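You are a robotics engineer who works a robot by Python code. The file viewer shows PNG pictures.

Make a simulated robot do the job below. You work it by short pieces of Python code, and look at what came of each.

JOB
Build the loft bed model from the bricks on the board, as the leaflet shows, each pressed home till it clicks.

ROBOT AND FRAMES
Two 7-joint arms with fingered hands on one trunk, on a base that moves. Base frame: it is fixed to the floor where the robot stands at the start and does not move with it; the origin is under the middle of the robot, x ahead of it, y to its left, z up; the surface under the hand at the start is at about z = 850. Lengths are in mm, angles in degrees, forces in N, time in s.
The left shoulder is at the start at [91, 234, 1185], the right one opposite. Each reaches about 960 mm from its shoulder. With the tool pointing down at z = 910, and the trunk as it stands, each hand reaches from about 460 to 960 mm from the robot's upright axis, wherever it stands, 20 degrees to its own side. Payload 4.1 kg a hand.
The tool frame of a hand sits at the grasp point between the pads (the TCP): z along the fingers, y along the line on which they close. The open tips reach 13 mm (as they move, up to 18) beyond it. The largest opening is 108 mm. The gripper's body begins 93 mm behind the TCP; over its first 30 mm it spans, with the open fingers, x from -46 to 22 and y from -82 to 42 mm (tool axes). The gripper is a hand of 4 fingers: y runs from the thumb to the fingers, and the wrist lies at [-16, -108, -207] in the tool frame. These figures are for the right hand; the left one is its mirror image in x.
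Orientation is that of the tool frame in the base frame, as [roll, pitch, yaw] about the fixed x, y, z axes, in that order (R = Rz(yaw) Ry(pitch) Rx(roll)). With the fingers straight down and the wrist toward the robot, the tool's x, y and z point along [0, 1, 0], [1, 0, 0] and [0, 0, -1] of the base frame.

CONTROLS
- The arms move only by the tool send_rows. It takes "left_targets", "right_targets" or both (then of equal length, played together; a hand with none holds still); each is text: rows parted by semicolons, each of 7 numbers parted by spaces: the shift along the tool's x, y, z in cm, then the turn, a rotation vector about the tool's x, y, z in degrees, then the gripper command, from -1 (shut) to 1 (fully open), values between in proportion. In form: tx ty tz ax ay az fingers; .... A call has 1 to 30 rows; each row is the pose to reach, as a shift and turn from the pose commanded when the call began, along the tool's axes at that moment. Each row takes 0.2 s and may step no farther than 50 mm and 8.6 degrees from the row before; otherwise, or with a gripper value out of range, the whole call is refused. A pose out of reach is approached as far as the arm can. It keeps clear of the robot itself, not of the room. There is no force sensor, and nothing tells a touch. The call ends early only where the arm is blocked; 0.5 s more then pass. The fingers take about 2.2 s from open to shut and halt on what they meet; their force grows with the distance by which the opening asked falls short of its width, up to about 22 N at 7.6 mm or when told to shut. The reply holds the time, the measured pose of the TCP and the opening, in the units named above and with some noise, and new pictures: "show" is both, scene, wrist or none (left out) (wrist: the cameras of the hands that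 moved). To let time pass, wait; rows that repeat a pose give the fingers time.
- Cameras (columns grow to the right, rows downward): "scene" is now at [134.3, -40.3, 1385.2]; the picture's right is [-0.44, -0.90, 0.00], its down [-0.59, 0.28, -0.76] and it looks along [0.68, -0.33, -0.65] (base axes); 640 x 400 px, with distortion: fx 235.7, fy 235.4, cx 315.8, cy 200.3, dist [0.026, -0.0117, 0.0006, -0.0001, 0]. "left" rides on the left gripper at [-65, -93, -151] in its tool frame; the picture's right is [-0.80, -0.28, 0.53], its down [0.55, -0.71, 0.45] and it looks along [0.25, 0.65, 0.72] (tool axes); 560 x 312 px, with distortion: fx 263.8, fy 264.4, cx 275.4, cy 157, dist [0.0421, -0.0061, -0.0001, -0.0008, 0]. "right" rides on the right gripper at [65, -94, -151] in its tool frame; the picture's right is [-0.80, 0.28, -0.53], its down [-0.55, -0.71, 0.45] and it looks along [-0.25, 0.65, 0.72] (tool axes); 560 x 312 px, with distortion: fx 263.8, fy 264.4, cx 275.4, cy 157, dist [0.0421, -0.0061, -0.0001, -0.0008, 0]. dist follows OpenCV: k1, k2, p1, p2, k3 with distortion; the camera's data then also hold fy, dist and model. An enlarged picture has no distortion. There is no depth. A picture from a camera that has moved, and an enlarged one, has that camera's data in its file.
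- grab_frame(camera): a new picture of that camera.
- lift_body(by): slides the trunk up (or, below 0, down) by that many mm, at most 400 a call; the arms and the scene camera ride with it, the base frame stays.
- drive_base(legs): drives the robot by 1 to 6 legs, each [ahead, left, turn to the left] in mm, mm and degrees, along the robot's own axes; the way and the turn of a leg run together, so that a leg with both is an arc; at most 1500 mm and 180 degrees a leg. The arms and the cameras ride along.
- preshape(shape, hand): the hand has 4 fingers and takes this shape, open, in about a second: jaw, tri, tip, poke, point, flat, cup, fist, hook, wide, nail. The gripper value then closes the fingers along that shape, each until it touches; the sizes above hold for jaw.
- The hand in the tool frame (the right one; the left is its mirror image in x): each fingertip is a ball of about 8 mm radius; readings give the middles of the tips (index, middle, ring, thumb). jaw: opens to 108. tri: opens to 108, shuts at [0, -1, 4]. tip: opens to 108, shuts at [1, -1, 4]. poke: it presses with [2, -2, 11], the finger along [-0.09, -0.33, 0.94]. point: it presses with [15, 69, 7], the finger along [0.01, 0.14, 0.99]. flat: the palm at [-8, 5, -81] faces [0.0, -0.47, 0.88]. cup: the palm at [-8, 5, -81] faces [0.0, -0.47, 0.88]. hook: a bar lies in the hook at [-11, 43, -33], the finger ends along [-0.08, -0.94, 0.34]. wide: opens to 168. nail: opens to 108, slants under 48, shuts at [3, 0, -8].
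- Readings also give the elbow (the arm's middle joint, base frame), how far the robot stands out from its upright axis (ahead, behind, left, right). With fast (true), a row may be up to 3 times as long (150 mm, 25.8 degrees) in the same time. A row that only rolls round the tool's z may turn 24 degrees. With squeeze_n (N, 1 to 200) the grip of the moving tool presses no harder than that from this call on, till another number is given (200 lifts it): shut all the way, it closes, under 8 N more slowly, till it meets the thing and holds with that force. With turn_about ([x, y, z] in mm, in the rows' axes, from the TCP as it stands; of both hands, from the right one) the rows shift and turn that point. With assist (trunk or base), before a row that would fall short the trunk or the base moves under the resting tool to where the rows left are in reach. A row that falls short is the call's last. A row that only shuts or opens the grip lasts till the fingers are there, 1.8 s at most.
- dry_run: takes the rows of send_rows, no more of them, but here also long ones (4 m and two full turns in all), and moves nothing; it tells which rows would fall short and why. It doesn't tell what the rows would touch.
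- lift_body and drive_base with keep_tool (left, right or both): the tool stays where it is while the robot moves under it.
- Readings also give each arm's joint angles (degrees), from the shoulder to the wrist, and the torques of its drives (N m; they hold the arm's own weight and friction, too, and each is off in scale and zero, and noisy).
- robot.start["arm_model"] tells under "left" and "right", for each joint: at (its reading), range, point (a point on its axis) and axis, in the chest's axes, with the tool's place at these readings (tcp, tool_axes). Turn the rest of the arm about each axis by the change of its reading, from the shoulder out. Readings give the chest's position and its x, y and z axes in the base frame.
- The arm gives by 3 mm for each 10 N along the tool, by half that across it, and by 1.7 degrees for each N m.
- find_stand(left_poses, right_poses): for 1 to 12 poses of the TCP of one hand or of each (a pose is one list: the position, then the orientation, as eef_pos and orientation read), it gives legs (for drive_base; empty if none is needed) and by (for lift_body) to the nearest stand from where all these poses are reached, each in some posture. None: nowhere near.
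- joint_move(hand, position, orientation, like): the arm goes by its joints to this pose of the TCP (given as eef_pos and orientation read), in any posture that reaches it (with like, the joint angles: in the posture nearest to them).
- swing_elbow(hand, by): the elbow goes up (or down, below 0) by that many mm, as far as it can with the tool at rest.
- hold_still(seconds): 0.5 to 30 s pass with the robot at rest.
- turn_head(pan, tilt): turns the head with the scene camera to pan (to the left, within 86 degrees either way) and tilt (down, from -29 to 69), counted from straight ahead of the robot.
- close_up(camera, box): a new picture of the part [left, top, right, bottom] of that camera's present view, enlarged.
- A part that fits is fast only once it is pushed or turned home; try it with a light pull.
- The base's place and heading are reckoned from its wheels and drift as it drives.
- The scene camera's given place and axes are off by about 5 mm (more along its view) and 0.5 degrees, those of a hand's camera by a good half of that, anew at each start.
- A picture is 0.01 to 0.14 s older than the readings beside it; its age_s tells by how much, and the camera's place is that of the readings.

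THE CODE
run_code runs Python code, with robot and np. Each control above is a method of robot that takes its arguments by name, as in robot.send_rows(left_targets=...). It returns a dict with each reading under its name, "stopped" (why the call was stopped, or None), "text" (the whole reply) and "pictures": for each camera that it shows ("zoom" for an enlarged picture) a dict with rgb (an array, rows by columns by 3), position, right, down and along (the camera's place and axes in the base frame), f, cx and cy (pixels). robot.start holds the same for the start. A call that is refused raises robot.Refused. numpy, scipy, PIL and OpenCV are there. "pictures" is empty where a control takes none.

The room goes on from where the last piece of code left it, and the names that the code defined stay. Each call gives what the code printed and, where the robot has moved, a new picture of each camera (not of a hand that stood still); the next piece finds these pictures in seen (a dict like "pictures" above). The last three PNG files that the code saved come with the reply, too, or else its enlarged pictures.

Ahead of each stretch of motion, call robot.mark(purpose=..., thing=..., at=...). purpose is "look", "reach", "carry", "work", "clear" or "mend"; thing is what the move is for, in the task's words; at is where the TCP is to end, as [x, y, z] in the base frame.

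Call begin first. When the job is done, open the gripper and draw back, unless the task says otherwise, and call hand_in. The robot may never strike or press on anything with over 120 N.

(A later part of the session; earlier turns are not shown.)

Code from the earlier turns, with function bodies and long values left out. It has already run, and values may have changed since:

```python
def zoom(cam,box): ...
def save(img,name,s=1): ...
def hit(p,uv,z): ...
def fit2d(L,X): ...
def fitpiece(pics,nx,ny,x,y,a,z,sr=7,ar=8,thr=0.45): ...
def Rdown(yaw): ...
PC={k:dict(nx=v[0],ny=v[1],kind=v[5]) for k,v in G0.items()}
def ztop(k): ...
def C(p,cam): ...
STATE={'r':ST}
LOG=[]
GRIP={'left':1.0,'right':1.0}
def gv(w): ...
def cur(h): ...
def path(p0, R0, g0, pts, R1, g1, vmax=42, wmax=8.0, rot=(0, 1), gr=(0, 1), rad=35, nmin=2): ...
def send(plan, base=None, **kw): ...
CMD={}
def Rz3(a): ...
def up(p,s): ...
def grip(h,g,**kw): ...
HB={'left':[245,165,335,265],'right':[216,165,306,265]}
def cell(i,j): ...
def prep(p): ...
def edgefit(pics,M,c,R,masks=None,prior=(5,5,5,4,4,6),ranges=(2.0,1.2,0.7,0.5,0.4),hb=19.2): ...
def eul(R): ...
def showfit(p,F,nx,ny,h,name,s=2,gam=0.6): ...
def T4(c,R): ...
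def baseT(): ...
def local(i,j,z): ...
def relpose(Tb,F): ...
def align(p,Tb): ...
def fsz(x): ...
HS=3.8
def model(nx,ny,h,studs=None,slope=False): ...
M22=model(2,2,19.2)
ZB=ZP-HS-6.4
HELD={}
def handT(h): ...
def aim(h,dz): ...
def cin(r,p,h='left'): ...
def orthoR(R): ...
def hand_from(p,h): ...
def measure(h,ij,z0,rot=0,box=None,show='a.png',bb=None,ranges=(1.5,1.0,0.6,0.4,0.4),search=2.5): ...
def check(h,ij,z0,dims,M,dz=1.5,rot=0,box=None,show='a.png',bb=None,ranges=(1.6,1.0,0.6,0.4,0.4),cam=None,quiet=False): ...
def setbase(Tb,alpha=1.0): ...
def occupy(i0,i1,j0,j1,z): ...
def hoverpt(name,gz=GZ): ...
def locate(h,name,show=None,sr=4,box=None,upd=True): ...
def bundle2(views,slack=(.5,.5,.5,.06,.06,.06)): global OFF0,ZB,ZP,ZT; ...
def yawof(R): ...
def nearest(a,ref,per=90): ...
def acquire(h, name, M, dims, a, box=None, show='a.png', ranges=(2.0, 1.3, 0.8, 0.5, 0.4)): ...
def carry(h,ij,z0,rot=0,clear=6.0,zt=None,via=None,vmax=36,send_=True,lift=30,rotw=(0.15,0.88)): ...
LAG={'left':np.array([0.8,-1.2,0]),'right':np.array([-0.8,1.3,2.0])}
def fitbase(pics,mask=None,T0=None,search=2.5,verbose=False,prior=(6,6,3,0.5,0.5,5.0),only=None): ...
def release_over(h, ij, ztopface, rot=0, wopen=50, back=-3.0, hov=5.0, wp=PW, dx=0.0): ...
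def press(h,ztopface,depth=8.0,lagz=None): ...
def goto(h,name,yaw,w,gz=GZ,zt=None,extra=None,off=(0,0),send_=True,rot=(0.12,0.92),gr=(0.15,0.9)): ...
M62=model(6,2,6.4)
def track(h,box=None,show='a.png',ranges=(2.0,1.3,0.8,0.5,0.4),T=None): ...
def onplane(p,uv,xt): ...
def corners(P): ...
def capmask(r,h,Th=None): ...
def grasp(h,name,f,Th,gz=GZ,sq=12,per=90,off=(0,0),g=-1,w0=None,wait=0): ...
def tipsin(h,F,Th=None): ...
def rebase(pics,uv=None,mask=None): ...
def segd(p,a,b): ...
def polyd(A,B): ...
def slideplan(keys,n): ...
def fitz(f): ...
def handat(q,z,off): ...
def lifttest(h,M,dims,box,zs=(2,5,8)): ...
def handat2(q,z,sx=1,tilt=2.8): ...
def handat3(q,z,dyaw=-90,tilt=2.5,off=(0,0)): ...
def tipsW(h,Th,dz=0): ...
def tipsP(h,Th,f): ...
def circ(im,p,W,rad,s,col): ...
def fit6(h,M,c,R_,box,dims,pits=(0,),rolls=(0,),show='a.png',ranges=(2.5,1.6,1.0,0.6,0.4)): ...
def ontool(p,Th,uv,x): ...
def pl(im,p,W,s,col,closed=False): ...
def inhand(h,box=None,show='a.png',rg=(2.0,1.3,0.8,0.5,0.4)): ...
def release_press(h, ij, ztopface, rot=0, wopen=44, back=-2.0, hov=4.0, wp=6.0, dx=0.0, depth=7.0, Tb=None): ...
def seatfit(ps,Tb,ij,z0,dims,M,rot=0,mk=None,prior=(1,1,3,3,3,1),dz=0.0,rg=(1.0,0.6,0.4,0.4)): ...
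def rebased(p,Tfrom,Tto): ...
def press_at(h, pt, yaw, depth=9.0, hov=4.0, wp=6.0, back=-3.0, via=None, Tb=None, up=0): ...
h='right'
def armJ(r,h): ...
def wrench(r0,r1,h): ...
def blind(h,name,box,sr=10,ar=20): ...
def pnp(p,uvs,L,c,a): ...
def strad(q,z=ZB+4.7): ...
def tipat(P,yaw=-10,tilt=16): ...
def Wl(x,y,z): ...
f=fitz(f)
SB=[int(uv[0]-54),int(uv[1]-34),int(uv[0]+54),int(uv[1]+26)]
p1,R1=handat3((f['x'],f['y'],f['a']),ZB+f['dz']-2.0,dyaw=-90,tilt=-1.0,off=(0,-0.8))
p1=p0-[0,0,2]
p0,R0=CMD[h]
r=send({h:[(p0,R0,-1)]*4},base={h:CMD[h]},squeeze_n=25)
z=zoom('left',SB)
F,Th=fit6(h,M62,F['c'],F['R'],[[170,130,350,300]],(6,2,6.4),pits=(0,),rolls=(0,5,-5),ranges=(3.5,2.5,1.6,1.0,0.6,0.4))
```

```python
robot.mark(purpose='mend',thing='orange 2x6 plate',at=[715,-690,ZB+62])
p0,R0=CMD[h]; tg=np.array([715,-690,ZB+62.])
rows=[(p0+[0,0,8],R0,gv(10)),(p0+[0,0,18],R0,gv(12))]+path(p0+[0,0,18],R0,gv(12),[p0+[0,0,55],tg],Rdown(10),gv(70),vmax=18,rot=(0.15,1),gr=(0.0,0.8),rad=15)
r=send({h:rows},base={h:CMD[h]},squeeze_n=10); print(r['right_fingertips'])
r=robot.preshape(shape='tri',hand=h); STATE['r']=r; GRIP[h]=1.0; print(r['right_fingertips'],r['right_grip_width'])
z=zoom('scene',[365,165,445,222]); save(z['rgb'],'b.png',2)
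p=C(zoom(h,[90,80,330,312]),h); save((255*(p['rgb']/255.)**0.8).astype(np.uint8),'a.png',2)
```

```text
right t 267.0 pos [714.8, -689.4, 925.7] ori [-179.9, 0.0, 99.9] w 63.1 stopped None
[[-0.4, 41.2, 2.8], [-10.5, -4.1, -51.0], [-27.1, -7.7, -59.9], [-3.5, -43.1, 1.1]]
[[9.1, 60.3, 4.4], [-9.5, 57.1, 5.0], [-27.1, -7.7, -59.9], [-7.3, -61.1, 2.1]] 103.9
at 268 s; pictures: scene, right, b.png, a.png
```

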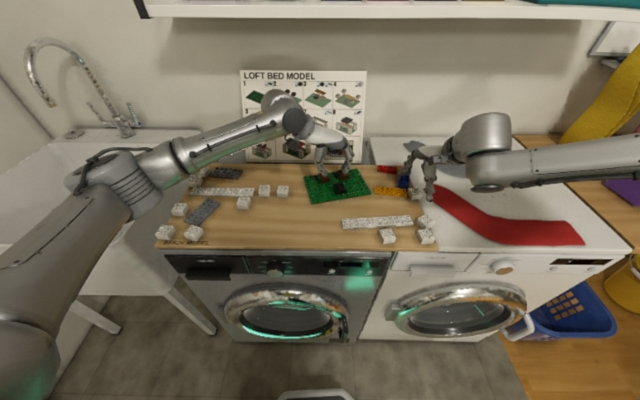

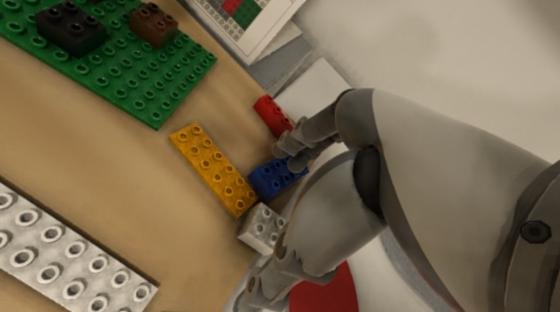

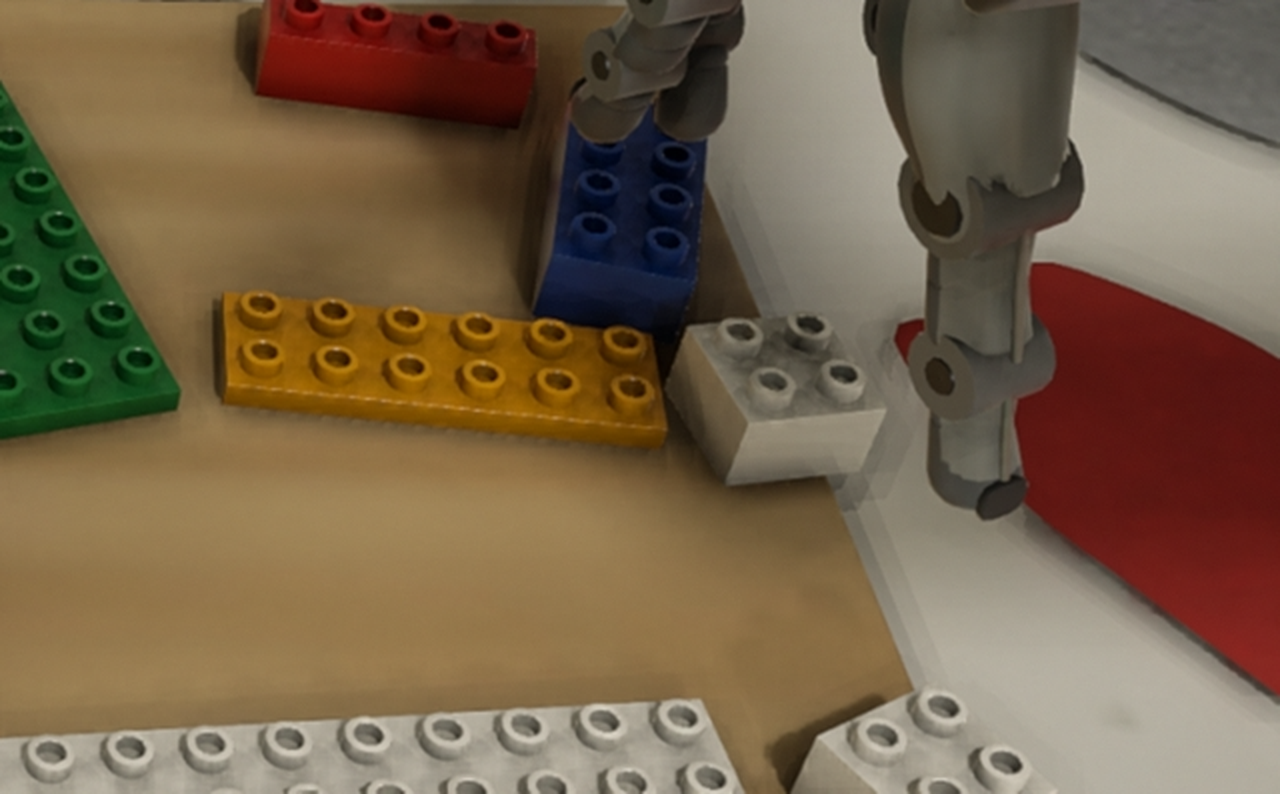

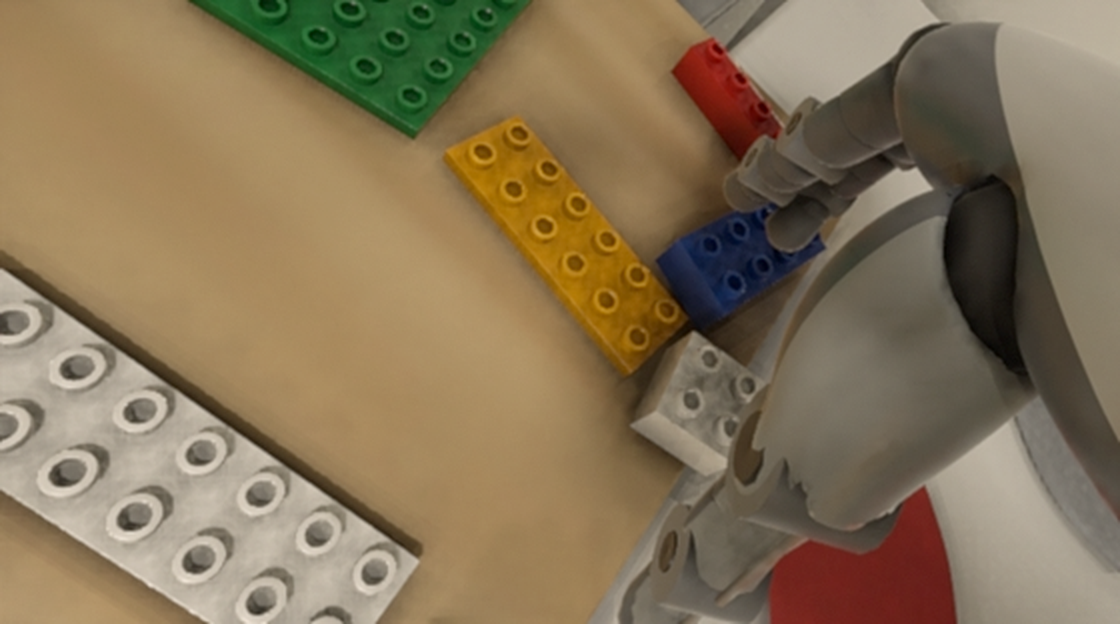

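```python
def frompx(p,name,uvs,L,s=2):
    E=hit(p,np.array(uvs)/s-0.25,ztop(name))[:,:2]; t,a=fit2d(np.array(L,float),E); PC[name].update(x=t[0],y=t[1],a=a); return t,a
print(frompx(p,'OR',[(481,152),(517,133),(637,337),(666,309)],[(40,8),(40,-8),(-40,8),(-40,-8)]))
print(frompx(p,'W9',[(692,400),(709,357),(745,384)],[(-8,8),(8,8),(8,-8)]))
f,Th,ps=locate(h,'OR',box=[[180,120,290,230]],sr=2); f=fitz(f); print({k:np.round(f[k],2) for k in('x','y','a','dz')}); PC['OR'].update(x=f['x'],y=f['y'],a=f['a'])
f9,_,_=locate(h,'W9',box=[[230,195,295,260]],sr=2,show='a.png'); print(PC['W9'])
fb=blind(h,'BLUE',[240,150,320,210],sr=6,ar=8); print(PC['BLUE'])
print('edge',-708-0.0594*(PC['W9']['x']-541)+0.8)
```

```text
(array([ 750.04, -640.64]), np.float64(79.15908739847522))
(array([ 731.21, -708.97]), np.float64(7.032092571262329))
 locate OR [ 0.2  -0.33 -0.54 12.    0.17  0.73] lag [-1.   0.5  3.7] read [-0.2  0.6  2.1]
{'x': np.float64(749.46), 'y': np.float64(-640.98), 'a': np.float64(78.67), 'dz': np.float64(1.18)}
 locate W9 [-0.39 -0.37 -1.25  4.    0.16  0.59] lag [-1.   0.5  3.7] read [-0.2  0.6  2.1]
{'nx': 2, 'ny': 2, 'kind': 'b', 'x': np.float64(731.2065303982473), 'y': np.float64(-708.9715483289402), 'a': np.float64(7.032092571262329)}
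BLUE {'x': np.float64(794.72), 'y': np.float64(-695.02), 'a': np.float64(-20.11), 'n': np.int64(5), 'rms': np.float64(0.26)}
{'nx': 4, 'ny': 2, 'kind': 'b', 'x': np.float64(795.3118205780213), 'y': np.float64(-695.034251279201), 'a': np.float64(-20.94682835895239)}
edge -718.4982679056559
at 268 s; pictures: a.png
```

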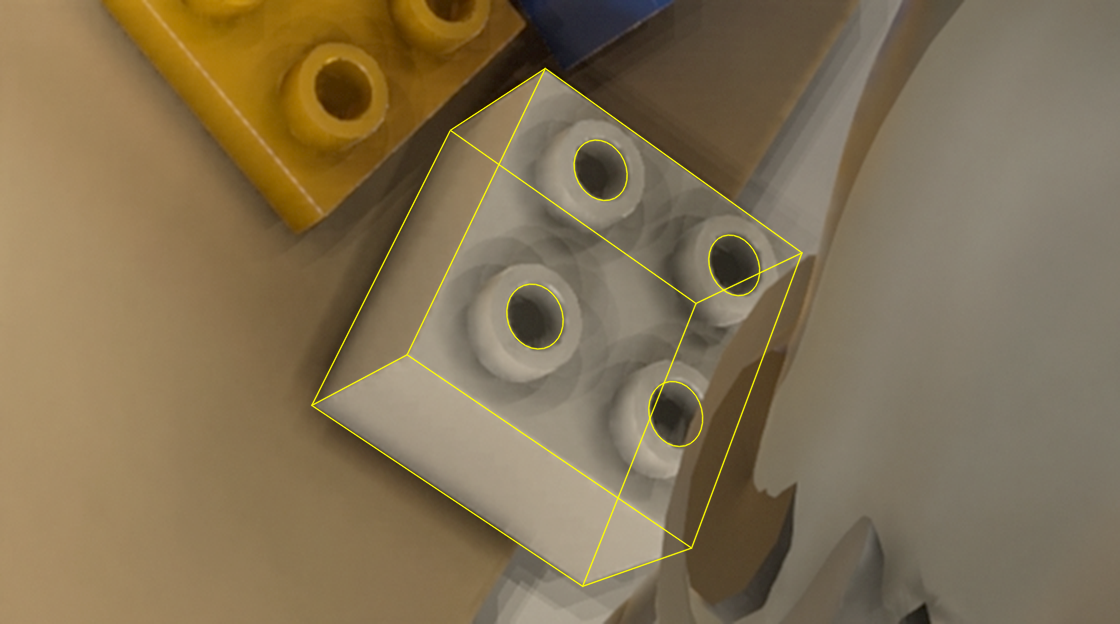

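```python
PC['W9'].update(x=f9['x'],y=f9['y'],a=f9['a'])
LAG['right']=np.array([-1.0,0.6,2.3])
robot.mark(purpose='reach',thing='white 2x2 brick (as a handle for the orange plate)',at=[PC['W10']['x'],PC['W10']['y'],ZB+18.5])
p0,R0=CMD[h]; tg=hoverpt('W10',18.5)-[0,0,10]-LAG[h]
r=send({h:path(p0,R0,1.0,[np.r_[tg[:2]+[15,0],p0[2]],tg],Rdown(PC['W10']['a']),gv(44),vmax=20,rad=10,gr=(0,0.8))},base={h:CMD[h]})
f,Th,ps=locate(h,'W10',show='a.png')
```

```text
right t 269.9 pos [619.7, -699.3, 913.9] ori [-179.6, 0.1, 114.8] w 44.5 stopped None
 locate W10 [-0.07  1.64  0.06  4.    0.12  0.66] lag [-1.   1.8  2. ] read [-0.2  1.1  1.3]
at 270 s; pictures: scene, right, a.png
```

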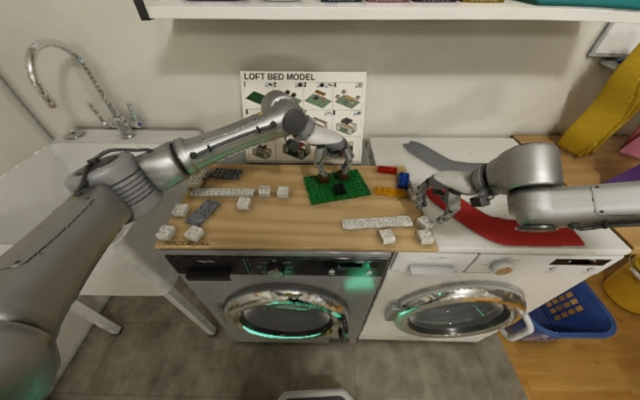

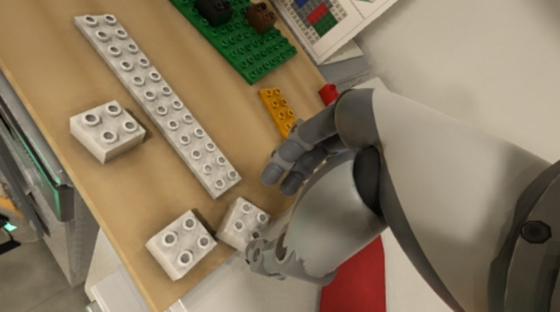

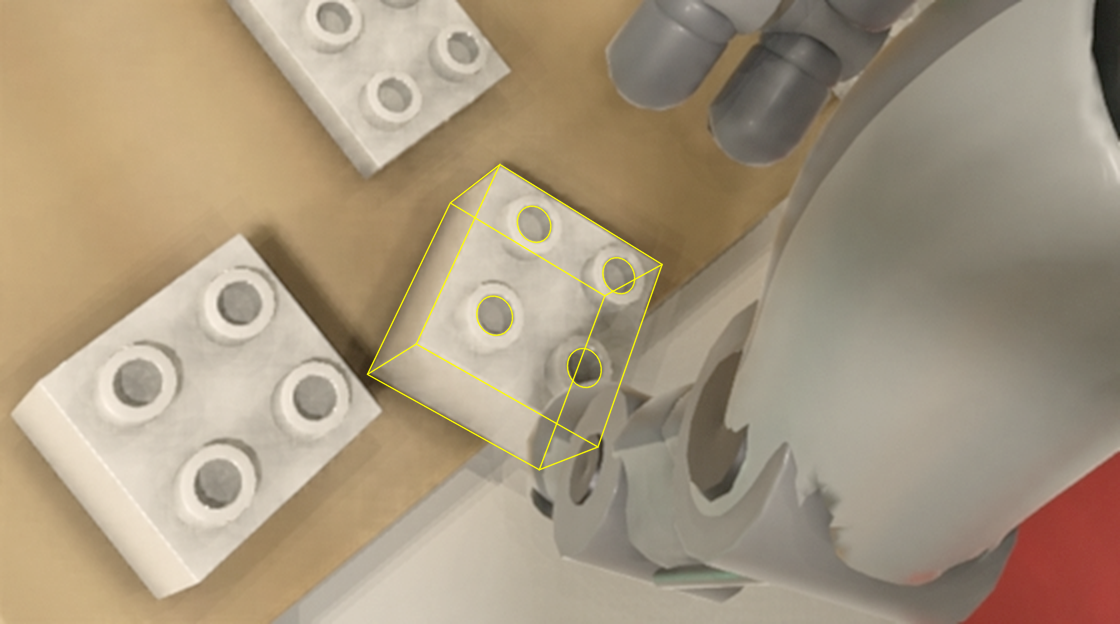

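```python
f=fitz(f)
r=grasp(h,'W10',f,Th,gz=17.5+np.clip(f['dz'],-1,1),sq=22,off=(0.5,-1.1),w0=40)
F,Th=acquire(h,'W10',M22,(2,2,19.2),f['a'],show=None)
print(HELD[h]['T'].round(2))
O=PC['OR']
def carry_to(h,Td,zt=None,vmax=30,lift=25,rotw=(0.2,0.85),via=None,send_=True):
    H=HELD[h]; Tc=Td@np.linalg.inv(H['T']); p1,R1=Tc[:3,3]-LAG[h],Tc[:3,:3]
    p0,R0=CMD[h]; zt=zt or max(p0[2]+35,p1[2]+18)
    rows=path(p0,R0,GRIP[h],[np.r_[p0[:2],zt]]+(via or [])+[np.r_[p1[:2],zt],p1],R1,GRIP[h],vmax=vmax,rot=rotw,rad=lift)
    return send({h:rows},base={h:CMD[h]}) if send_ else rows
robot.mark(purpose='carry',thing='white 2x2 brick (as a handle for the orange plate)',at=[O['x'],O['y'],ZB+36])
r=carry_to(h,T4([O['x'],O['y'],ZB+6.4+HS+6],Rz3(O['a']-90)),lift=12)
F,Th=inhand(h)
f,Th,ps=locate(h,'OR',box=[[170,130,350,300]],show='b.png',sr=2)
```

```text
right t 272.1 pos [618.8, -698.7, 880.3] ori [179.5, -0.2, 114.8] w 19.9 stopped None
[[8.8, 18.7, 4.8], [-10.2, 18.2, 4.9], [-26.9, -8.0, -59.2], [-1.2, -22.3, 3.4]]
 gripped: z 0.81 tilt [-0.3 -0.3 -1.5] inhand [-0.7 -1.1 19.5] inl 144 / 166 lag [-0.6  1.1  5.8]
[[-0.02  1.    0.01 -0.73]
 [ 1.    0.02  0.   -1.06]
 [ 0.    0.01 -1.   19.5 ]
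 [ 0.    0.    0.    1.  ]]
right t 274.4 pos [749.8, -640.0, 898.4] ori [179.8, -0.3, 79.8] w 15.1 stopped None
 pose [ 747.9 -638.2   17.6] [ 3.1  2.2 -7.5] 160 / 166 lag [-1.3  1.2  2.8]
 tips [[17.9, 6.9, 15.2], [16.8, -11.2, 14.9], [-17.8, -0.6, 13.8]]
 inhand [ 1.34 -2.71 18.68]
 locate OR [1.06 0.41 0.1  4.   0.05 0.7 ] lag [-1.3  1.2  2.8] read [-1.7  1.1  3.6]
at 274 s; pictures: scene, right, a.png, b.png
```

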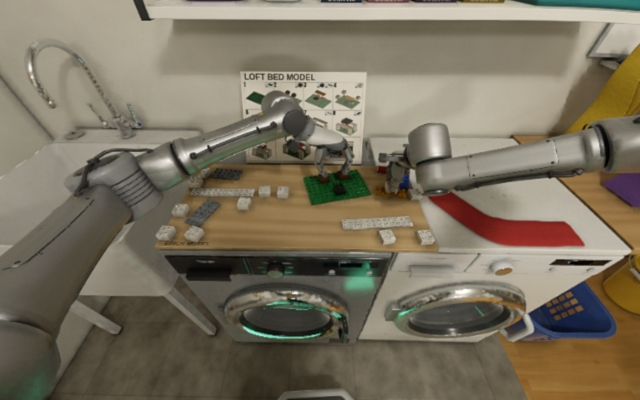

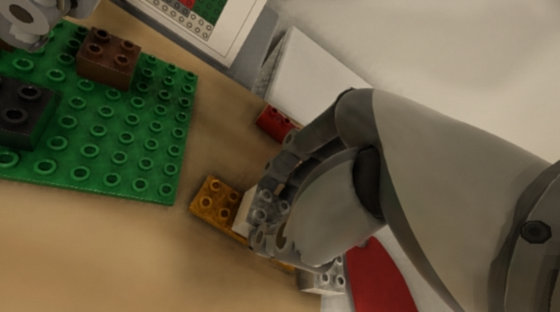

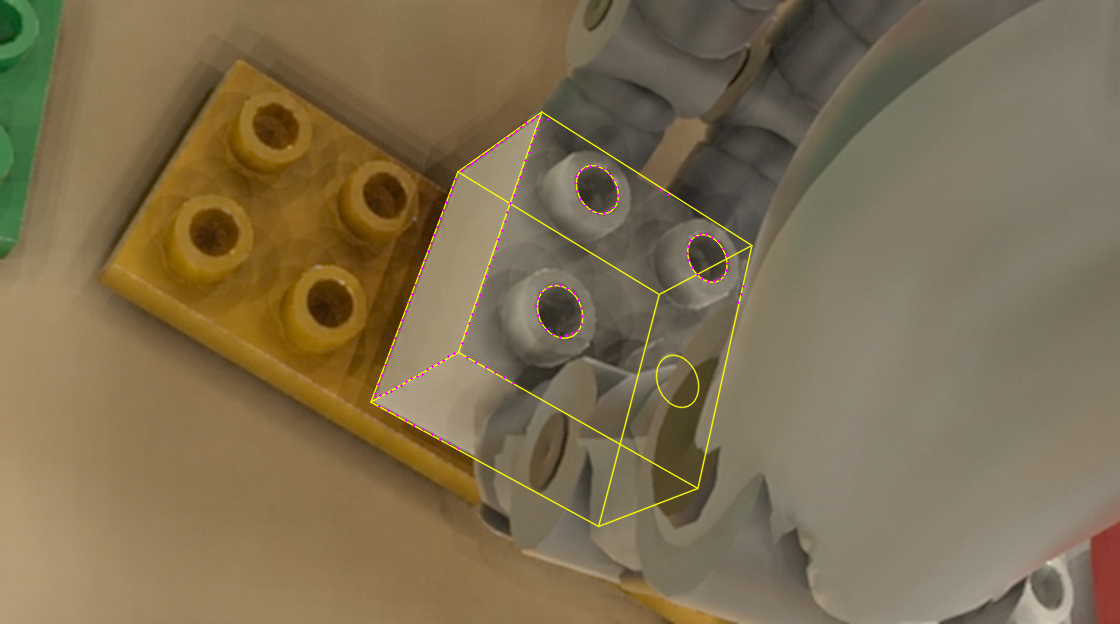

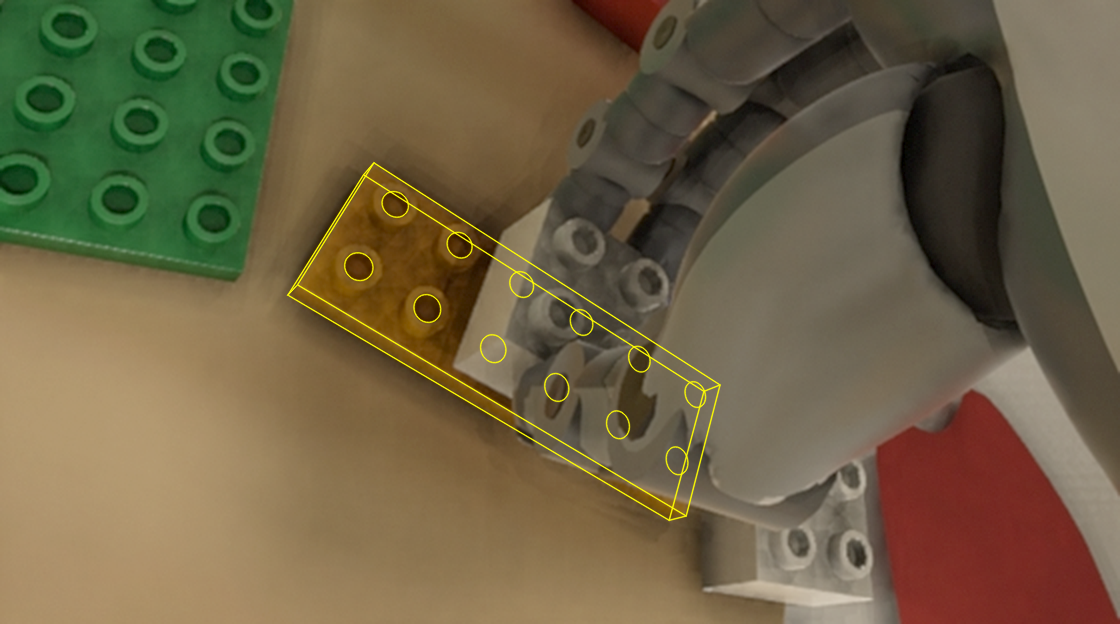

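```python
def boxmask(T,dims,grow=1.0):
    Ti=np.linalg.inv(T); lo=np.array([-dims[0]*8-grow,-dims[1]*8-grow,-grow*0.3]); hi=np.array([dims[0]*8+grow,dims[1]*8+grow,dims[2]+HS+grow])
    def m(p,W):
        o=(Ti@np.r_[p['position'],1])[:3]; d=W@Ti[:3,:3].T+Ti[:3,3]-o; d=np.where(abs(d)<1e-9,1e-9,d)
        t1=(lo-o)/d; t2=(hi-o)/d; tn=np.minimum(t1,t2).max(1); tf=np.maximum(t1,t2).min(1); return (tn<tf)&(tn<1)
    return m
def handmask(h):
    # the hand's body and thumb root in its own camera (pixels of the full view)
    poly=np.array([[560,0],[330,0],[330,110],[318,150],[302,185],[290,222],[272,240],[272,262],[300,285],[335,285],[362,255],[385,225],[560,312]],float)
    if h=='left': poly[:,0]=551-poly[:,0]
    from matplotlib.path import Path
    return poly
def orm(*ms): return lambda p,W: np.any([m(p,W) for m in ms],axis=0)
def measure_on(h,name,Mp,loc,rot,box,show='a.png'):
    # held brick against a plate that lies on the board; loc: place on the plate (plate frame)
    H=HELD[h]; P=PC[name]; ps=[C(zoom(h,HB[h]),h)]+[C(zoom(h,b),h) for b in box]; Th=hand_from(ps[0],h); mk=capmask(STATE['r'],h,Th)
    T0=Th@H['T']; F=edgefit(ps[:1],H['M'],T0[:3,3],T0[:3,:3],[mk],ranges=(2.0,1.3,0.8,0.5,0.4),hb=H['dims'][2]); Tp=T4(F['c'],F['R']); Tn=np.linalg.inv(Th)@Tp; slip=Tn[:3,3]-H['T'][:3,3]; H['T']=Tn
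    f=fitpiece(ps[1:],P['nx'],P['ny'],P['x'],P['y'],P['a'],ztop(name),sr=2,ar=2,thr=0.5); q=f or P
    m2=orm(mk,boxmask(Tp,H['dims']))
    G=edgefit(ps[1:],Mp,[q['x'],q['y'],ZB],Rz3(q['a']),[m2]*len(box),ranges=(1.2,0.8,0.5,0.4),hb=6.4,prior=(3,3,2,0.25,0.25,2))
    Tl=T4(G['c'],G['R']); Td=Tl@T4(np.r_[loc,6.4],Rz3(rot)); E=np.linalg.inv(Tl@T4(np.r_[loc,6.4],np.eye(3)))@Tp; err=np.r_[E[:3,3],eul(E[:3,:3]@Rz3(-rot))]
    P.update(x=G['c'][0],y=G['c'][1],a=eul(G['R'])[2])
    print(' plate',(G['c']-[0,0,ZB]).round(1),eul(G['R']).round(1),G['inl'],'/',G['n'],'| off',err[:3].round(2),'tilt/yaw',err[3:].round(2),'inl',F['inl'],'/',F['n'],'slip',slip.round(2),'inhand',Tn[:3,3].round(1),'lag',(Th[:3,3]-CMD[h][0]).round(1))
    if show: showfit(ps[1],G,P['nx'],P['ny'],6.4,show)
    H.update(Tp=Tp,Td=Td,err=err,F=F,Th=Th,Tl=Tl); return err
PBOX=[[180,160,300,280]]
err=measure_on(h,'OR',M62,(0,0),-90,PBOX)
p1,R1=aim(h,HS+1.8)
r=send({h:path(*CMD[h],-1,[p1+[0,0,1.5],p1],R1,-1,vmax=4,rad=1)},base={h:CMD[h]})
err=measure_on(h,'OR',M62,(0,0),-90,PBOX)
```

```text
plate [ 750.8 -640.8   -0.6] [ 0.3  0.1 78.7] 227 / 252 | off [ 1.98  3.35 11.69] tilt/yaw [ 1.85 -3.13  3.7 ] inl 159 / 166 slip [-0.01  0.02  0.01] inhand [ 1.3 -2.7 18.7] lag [-1.3  1.2  2.8]
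right t 275.3 pos [752.2, -641.0, 891.4] ori [177.8, 2.7, 76.1] w 14.5 stopped None
 plate [ 751.2 -641.4   -0.5] [ 0.3  0.1 78.6] 243 / 250 | off [ 1.79 -0.21  5.17] tilt/yaw [ 0.77 -1.51  1.81] inl 163 / 164 slip [ 1.31 -0.15  0.01] inhand [ 2.6 -2.8 18.7] lag [-0.4  1.1  2.4]
at 275 s; pictures: scene, right, a.png
```

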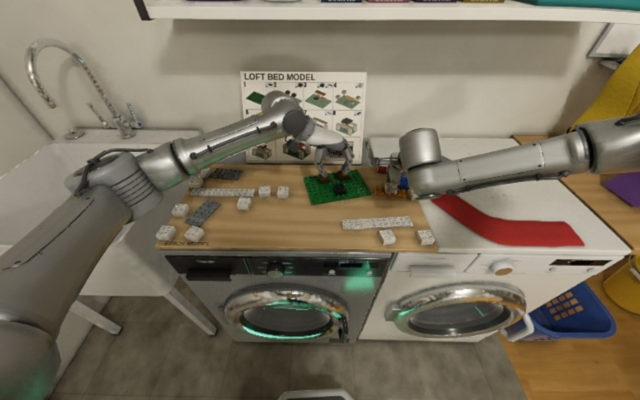

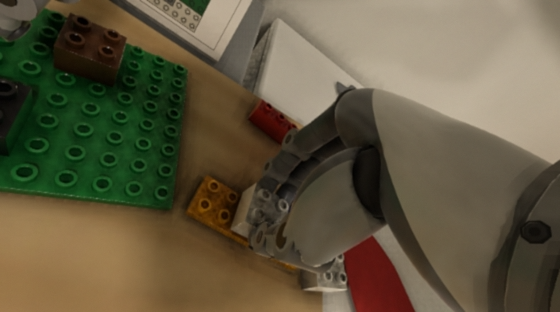

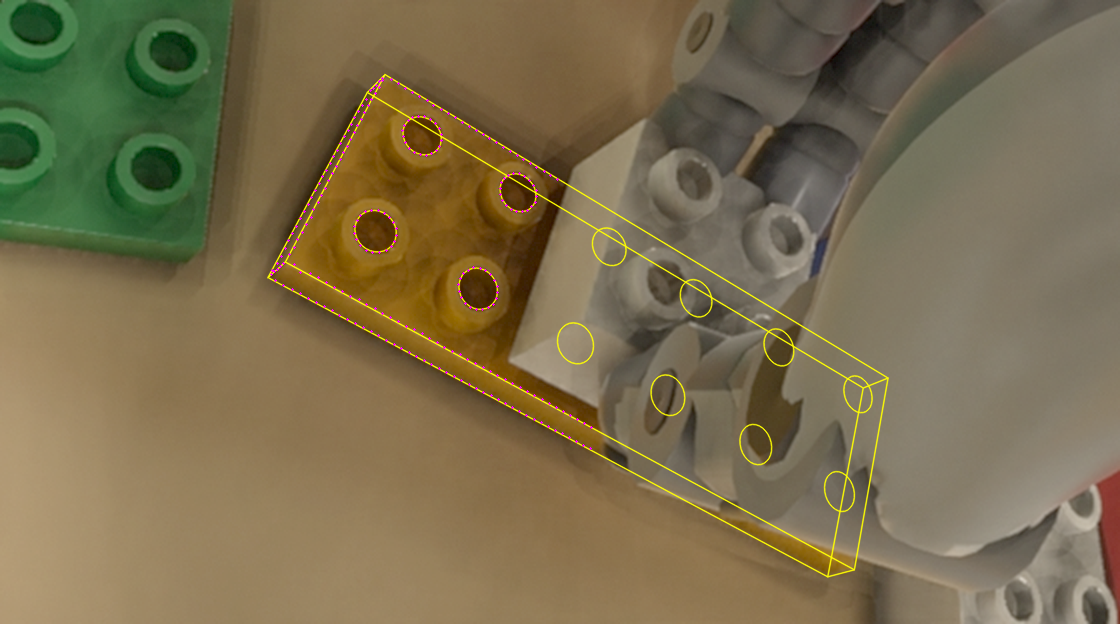

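```python
robot.mark(purpose='work',thing='white 2x2 brick (as a handle for the orange plate)',at=[751,-642,ZB+22])
pa,Ra=aim(h,HS+1.0); p1,R1=aim(h,-3.0)
r=send({h:[(pa,Ra,-1)]+path(pa,Ra,-1,[p1],R1,-1,vmax=3)},base={h:CMD[h]}); print(r['right_fingertips'],wrench(LOG[-2],r,h)[0].round(2))
err=measure_on(h,'OR',M62,(0,0),-90,PBOX)
z=zoom('left',[290,70,360,130]); save((255*(z['rgb']/255.)**0.7).astype(np.uint8),'b.png',2)
```

```text
right t 276.8 pos [752.8, -643.7, 886.8] ori [176.8, 4.1, 74.4] w 13.7 stopped None
[[7.4, 16.0, 6.0], [-8.8, 16.2, 5.2], [-27.2, -5.2, -71.0], [-1.3, -18.4, 3.9]] [ 1.22  0.63  6.73 -0.16  0.12 -0.16]
 plate [ 749.4 -642.4    0.3] [ 0.3  0.2 78.6] 236 / 250 | off [-2.18 -5.13 -3.14] tilt/yaw [0.56 1.22 4.37] inl 44 / 79 slip [-2.58  3.38  3.96] inhand [ 0.1  0.5 22.7] lag [-0.4  0.8  6.6]
at 277 s; pictures: scene, right, a.png, b.png
```

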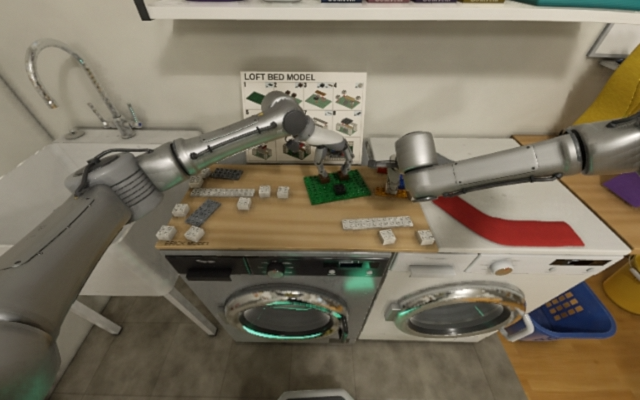

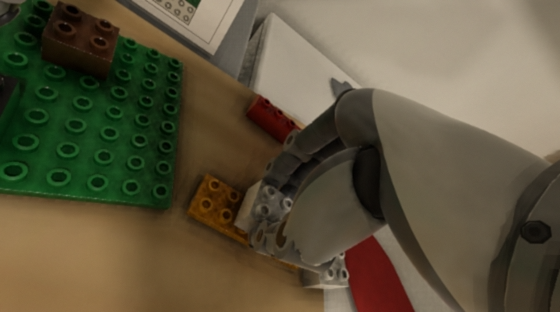

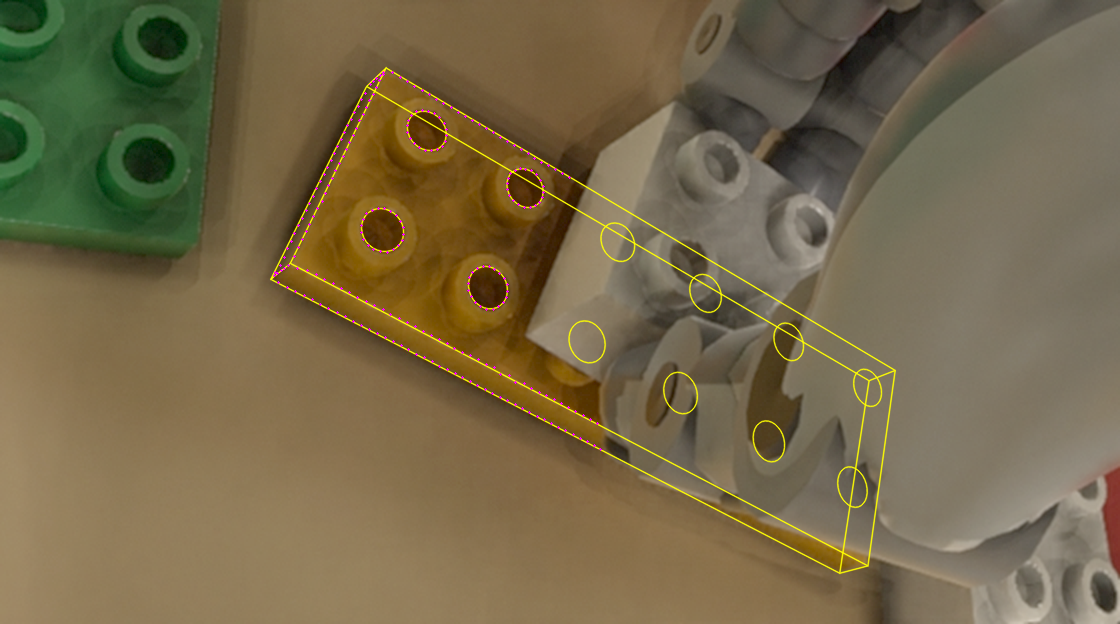

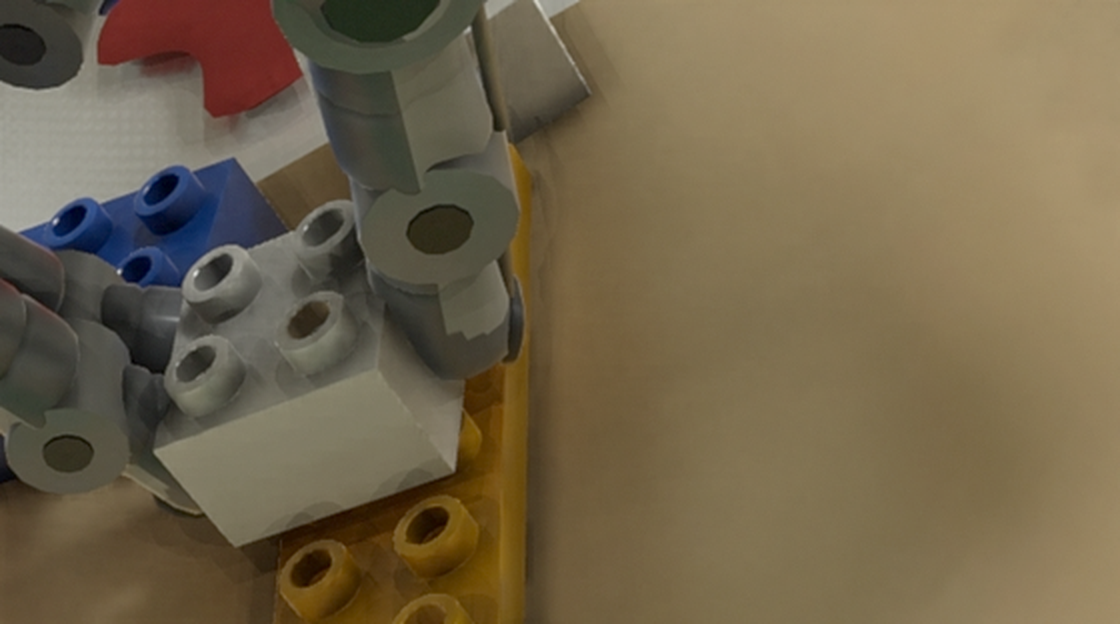

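```python
H=HELD[h]; ps=[C(zoom(h,HB[h]),h)]; Th=hand_from(ps[0],h); mk=capmask(STATE['r'],h,Th); Tl=H['Tl']; best=None
for dx in (-3,0):
  for dy in (-5,-2):
    for dz in (2.5,4.5):
        T0=Tl@T4([dx,dy,6.4+dz],Rz3(-88)); G=edgefit(ps,M22,T0[:3,3],T0[:3,:3],[mk],ranges=(2.0,1.3,0.8,0.5,0.4),hb=19.2)
        if best is None or G['inl']>best['inl']: best=G
F=best; showfit(ps[0],F,2,2,19.2,'a.png'); Tp=T4(F['c'],F['R']); H['T']=np.linalg.inv(Th)@Tp
err=measure_on(h,'OR',M62,(0,0),-90,PBOX,show=None); print(tipsin(h,H['F']))
```

```text
plate [ 749.3 -642.4    0.3] [ 0.3  0.2 78.6] 237 / 251 | off [ 0.51 -2.72  4.51] tilt/yaw [ 0.26 -0.42 -3.5 ] inl 162 / 172 slip [ 0.02 -0.04 -0.06] inhand [ 2.  -1.6 14.7] lag [-0.4  0.8  6.6]
[array([17. ,  6. ,  9.4]), array([-17.5,  -2.4,   9.9])]
at 277 s; pictures: a.png
```

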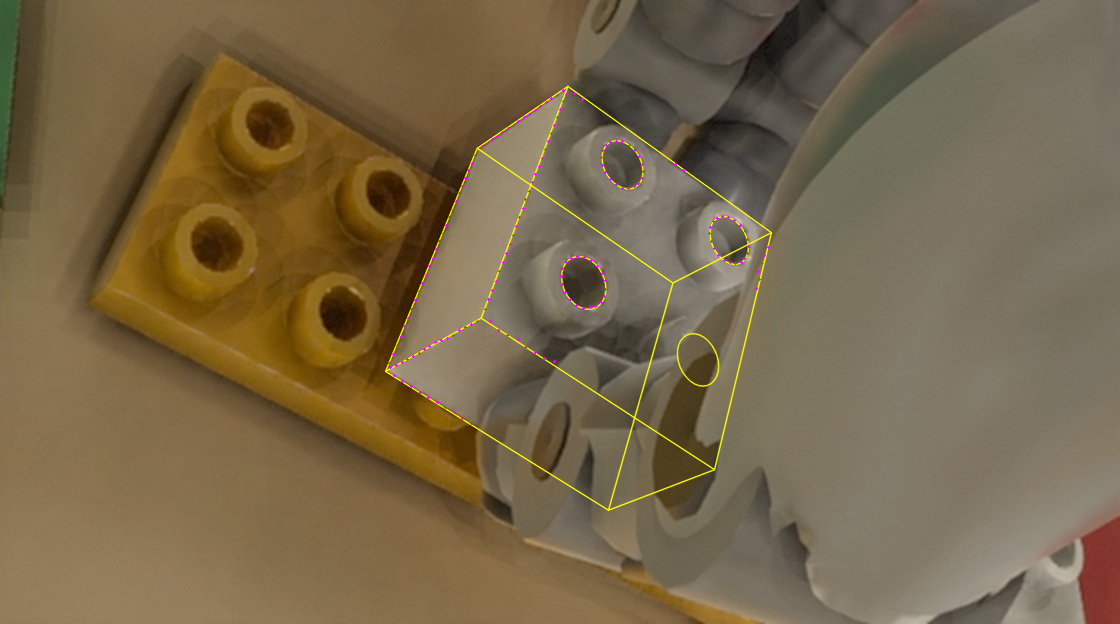

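```python
robot.mark(purpose='mend',thing='white 2x2 brick (as a handle for the orange plate)',at=[750,-643,ZB+28])
p0,R0=CMD[h]; pa,Ra=aim(h,HS+2.2); pa=pa+[0,0,4.0]
r=send({h:[(p0+[0,0,3],R0,-1),(np.r_[p0[:2],pa[2]],R0,-1),((pa+np.r_[p0[:2],pa[2]])/2,Ra,-1),(pa,Ra,-1)]},base={h:CMD[h]}); print(r['right_fingertips'])
F,Th=inhand(h,show=None,rg=(3.5,2.5,1.6,1.0,0.6,0.4))
err=measure_on(h,'OR',M62,(0,0),-90,PBOX)
```

```text
right t 278.1 pos [749.2, -644.0, 888.0] ori [176.8, 4.7, 77.8] w 12.6 stopped None
[[8.1, 14.1, 4.5], [-8.8, 16.2, 5.2], [-27.2, -5.2, -71.0], [-1.3, -18.4, 3.9]]
 pose [ 749.4 -643.3   12.2] [ -0.2  -0.4 -11.3] 161 / 166 lag [-0.2 -0.2  2.7]
 tips [[15.5, 6.6, 11.1], [17.4, -10.3, 11.8], [-17.1, -2.4, 10.8]]
 inhand [ 2.15 -1.87 15.3 ]
 plate [ 750.2 -642.8   -0. ] [ 0.2  0.2 78.5] 245 / 256 | off [-0.64  0.81  5.85] tilt/yaw [-0.68  0.04  0.2 ] inl 163 / 169 slip [ 0.01 -0.02 -0.03] inhand [ 2.2 -1.9 15.3] lag [-0.2 -0.2  2.7]
at 278 s; pictures: scene, right, a.png
```

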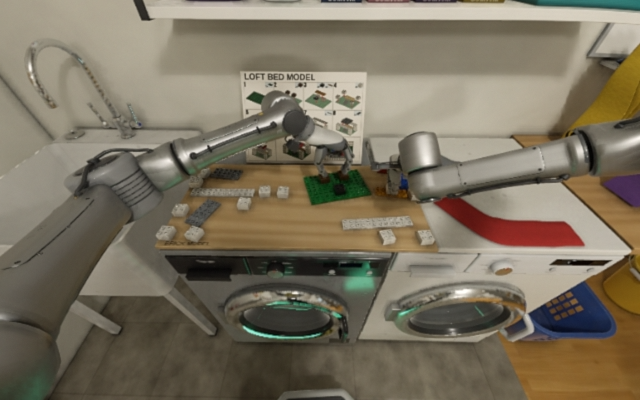

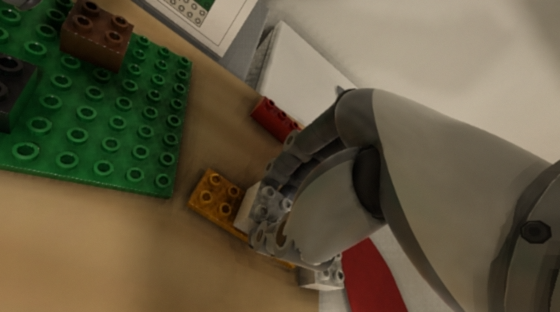

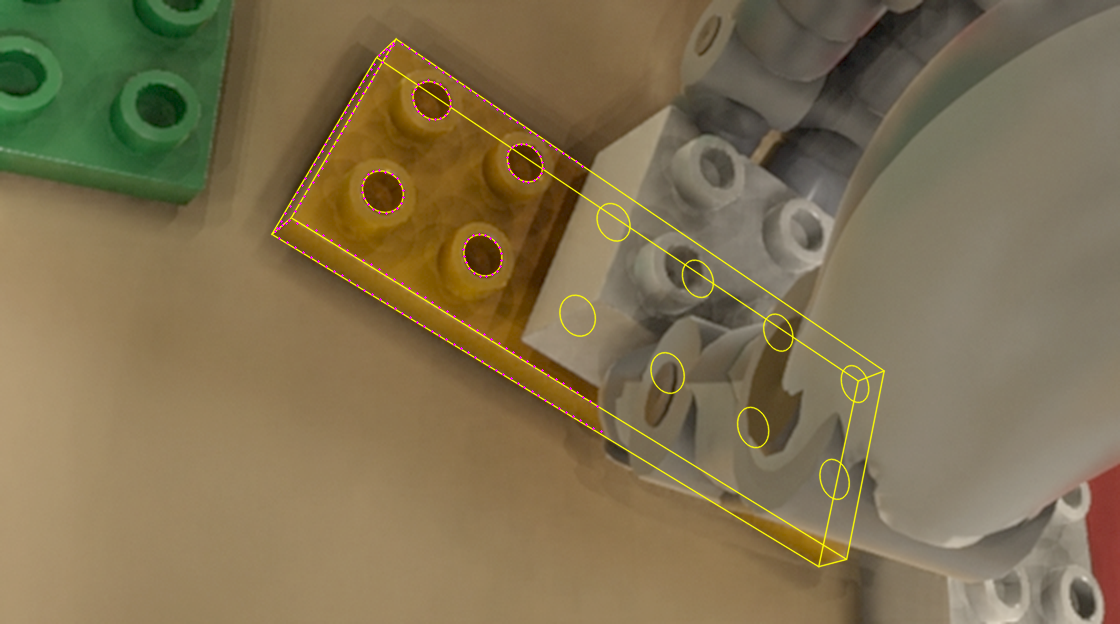

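```python
robot.mark(purpose='work',thing='white 2x2 brick (as a handle for the orange plate)',at=[750,-643,ZB+22])
pa,Ra=aim(h,HS+1.0); p1,R1=aim(h,0.8)
r=send({h:[(pa,Ra,-1)]+path(pa,Ra,-1,[p1],R1,-1,vmax=2.2)},base={h:CMD[h]}); print(r['right_fingertips'],wrench(LOG[-2],r,h)[0].round(2))
err=measure_on(h,'OR',M62,(0,0),-90,PBOX)
z=zoom('left',[290,70,360,130]); save((255*(z['rgb']/255.)**0.7).astype(np.uint8),'b.png',2)
```

```text
right t 279.2 pos [751.6, -643.0, 886.3] ori [177.2, 4.5, 78.0] w 12.6 stopped None
[[8.1, 14.1, 4.5], [-8.8, 16.2, 5.2], [-27.2, -5.2, -71.0], [-1.3, -18.4, 3.9]] [-0.26 -0.77  6.78  0.06 -0.03 -0.04]
 plate [ 751.2 -640.6   -0.5] [ 0.3  0.2 78.7] 228 / 237 | off [0.21 0.45 3.27] tilt/yaw [-1.2  -1.32  0.34] inl 160 / 168 slip [0.02 0.2  0.12] inhand [ 2.2 -1.7 15.4] lag [0.2 2.4 4.8]
at 279 s; pictures: scene, a.png, b.png
```

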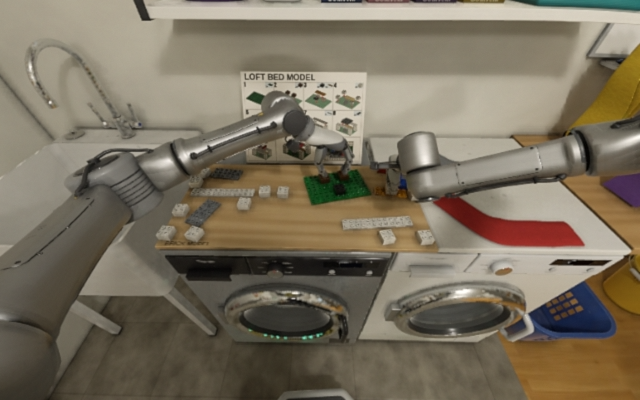

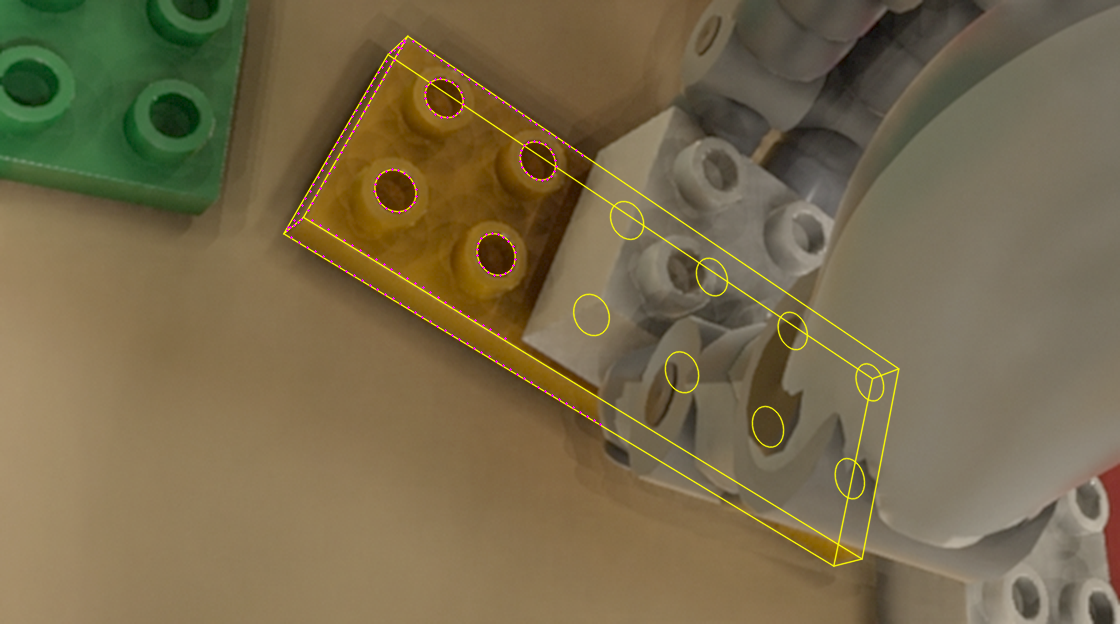

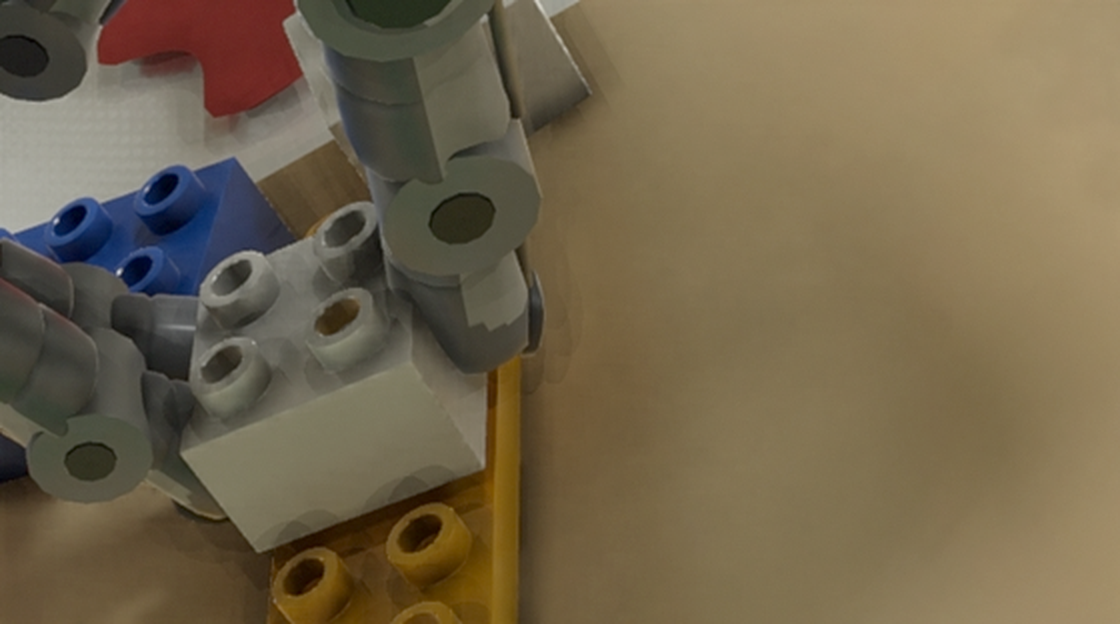

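```python
p0,R0=CMD[h]
r=send({h:[(p0-[0,0,1.2],R0,-1),(p0-[0,0,2.4],R0,-1)]},base={h:CMD[h]}); print(wrench(LOG[-3],r,h)[0].round(2))
err=measure_on(h,'OR',M62,(0,0),-90,PBOX,show=None)
H=HELD[h]; Tpl=np.linalg.inv(H['Th'])@H['Tl']
robot.mark(purpose='carry',thing='orange 2x6 plate',at=[751,-642,ZB+32])
p0,R0=CMD[h]
r=send({h:[(p0+[0,0,z],R0,-1) for z in (2.5,5,7.5,10)]},base={h:CMD[h]})
F,Th=inhand(h,show=None)
ps=[C(zoom(h,PBOX[0]),h)]; m2=orm(capmask(r,h,Th),boxmask(T4(F['c'],F['R']),(2,2,19.2)))
for nm,T0 in (('held',Th@Tpl),('left',H['Tl'])):
    G=edgefit(ps,M62,T0[:3,3],T0[:3,:3],[m2],ranges=(2,1.2,0.8,0.5,0.4),hb=6.4); print(nm,(G['c']-[0,0,ZB]).round(1),eul(G['R']).round(1),G['inl'],G['n'])
z=zoom('left',[290,70,360,130]); save((255*(z['rgb']/255.)**0.7).astype(np.uint8),'b.png',2)
```

```text
right t 280.2 pos [749.9, -641.3, 884.6] ori [177.2, 4.4, 77.9] w 12.6 stopped None
[-0.05 -0.74  7.99  0.09  0.04 -0.04]
 plate [ 750.3 -642.1    0.3] [ 0.4  0.1 78.8] 226 / 234 | off [0.23 0.34 1.37] tilt/yaw [-0.84 -3.31  0.25] inl 163 / 167 slip [ 0.42  0.1  -0.25] inhand [ 2.6 -1.6 15.1] lag [-0.8  0.5  5.9]
right t 281.6 pos [750.0, -642.7, 891.1] ori [177.4, 4.6, 77.9] w 12.5 stopped None
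 pose [ 749.  -641.7   14.3] [  2.5  -0.  -11. ] 162 / 167 lag [-1.7  0.5  3.6]
 tips [[15.4, 6.6, 12.1], [17.2, -10.3, 13.7], [-17.3, -2.3, 12.4]]
 inhand [ 2.84 -1.77 16.64]
held [ 748.6 -641.6    7.6] [ 1.1  0.6 78.8] 232 237
left [ 756.8 -646.    -8.6] [-18.8   2.6  77.9] 104 175
at 282 s; pictures: scene, right, b.png
```

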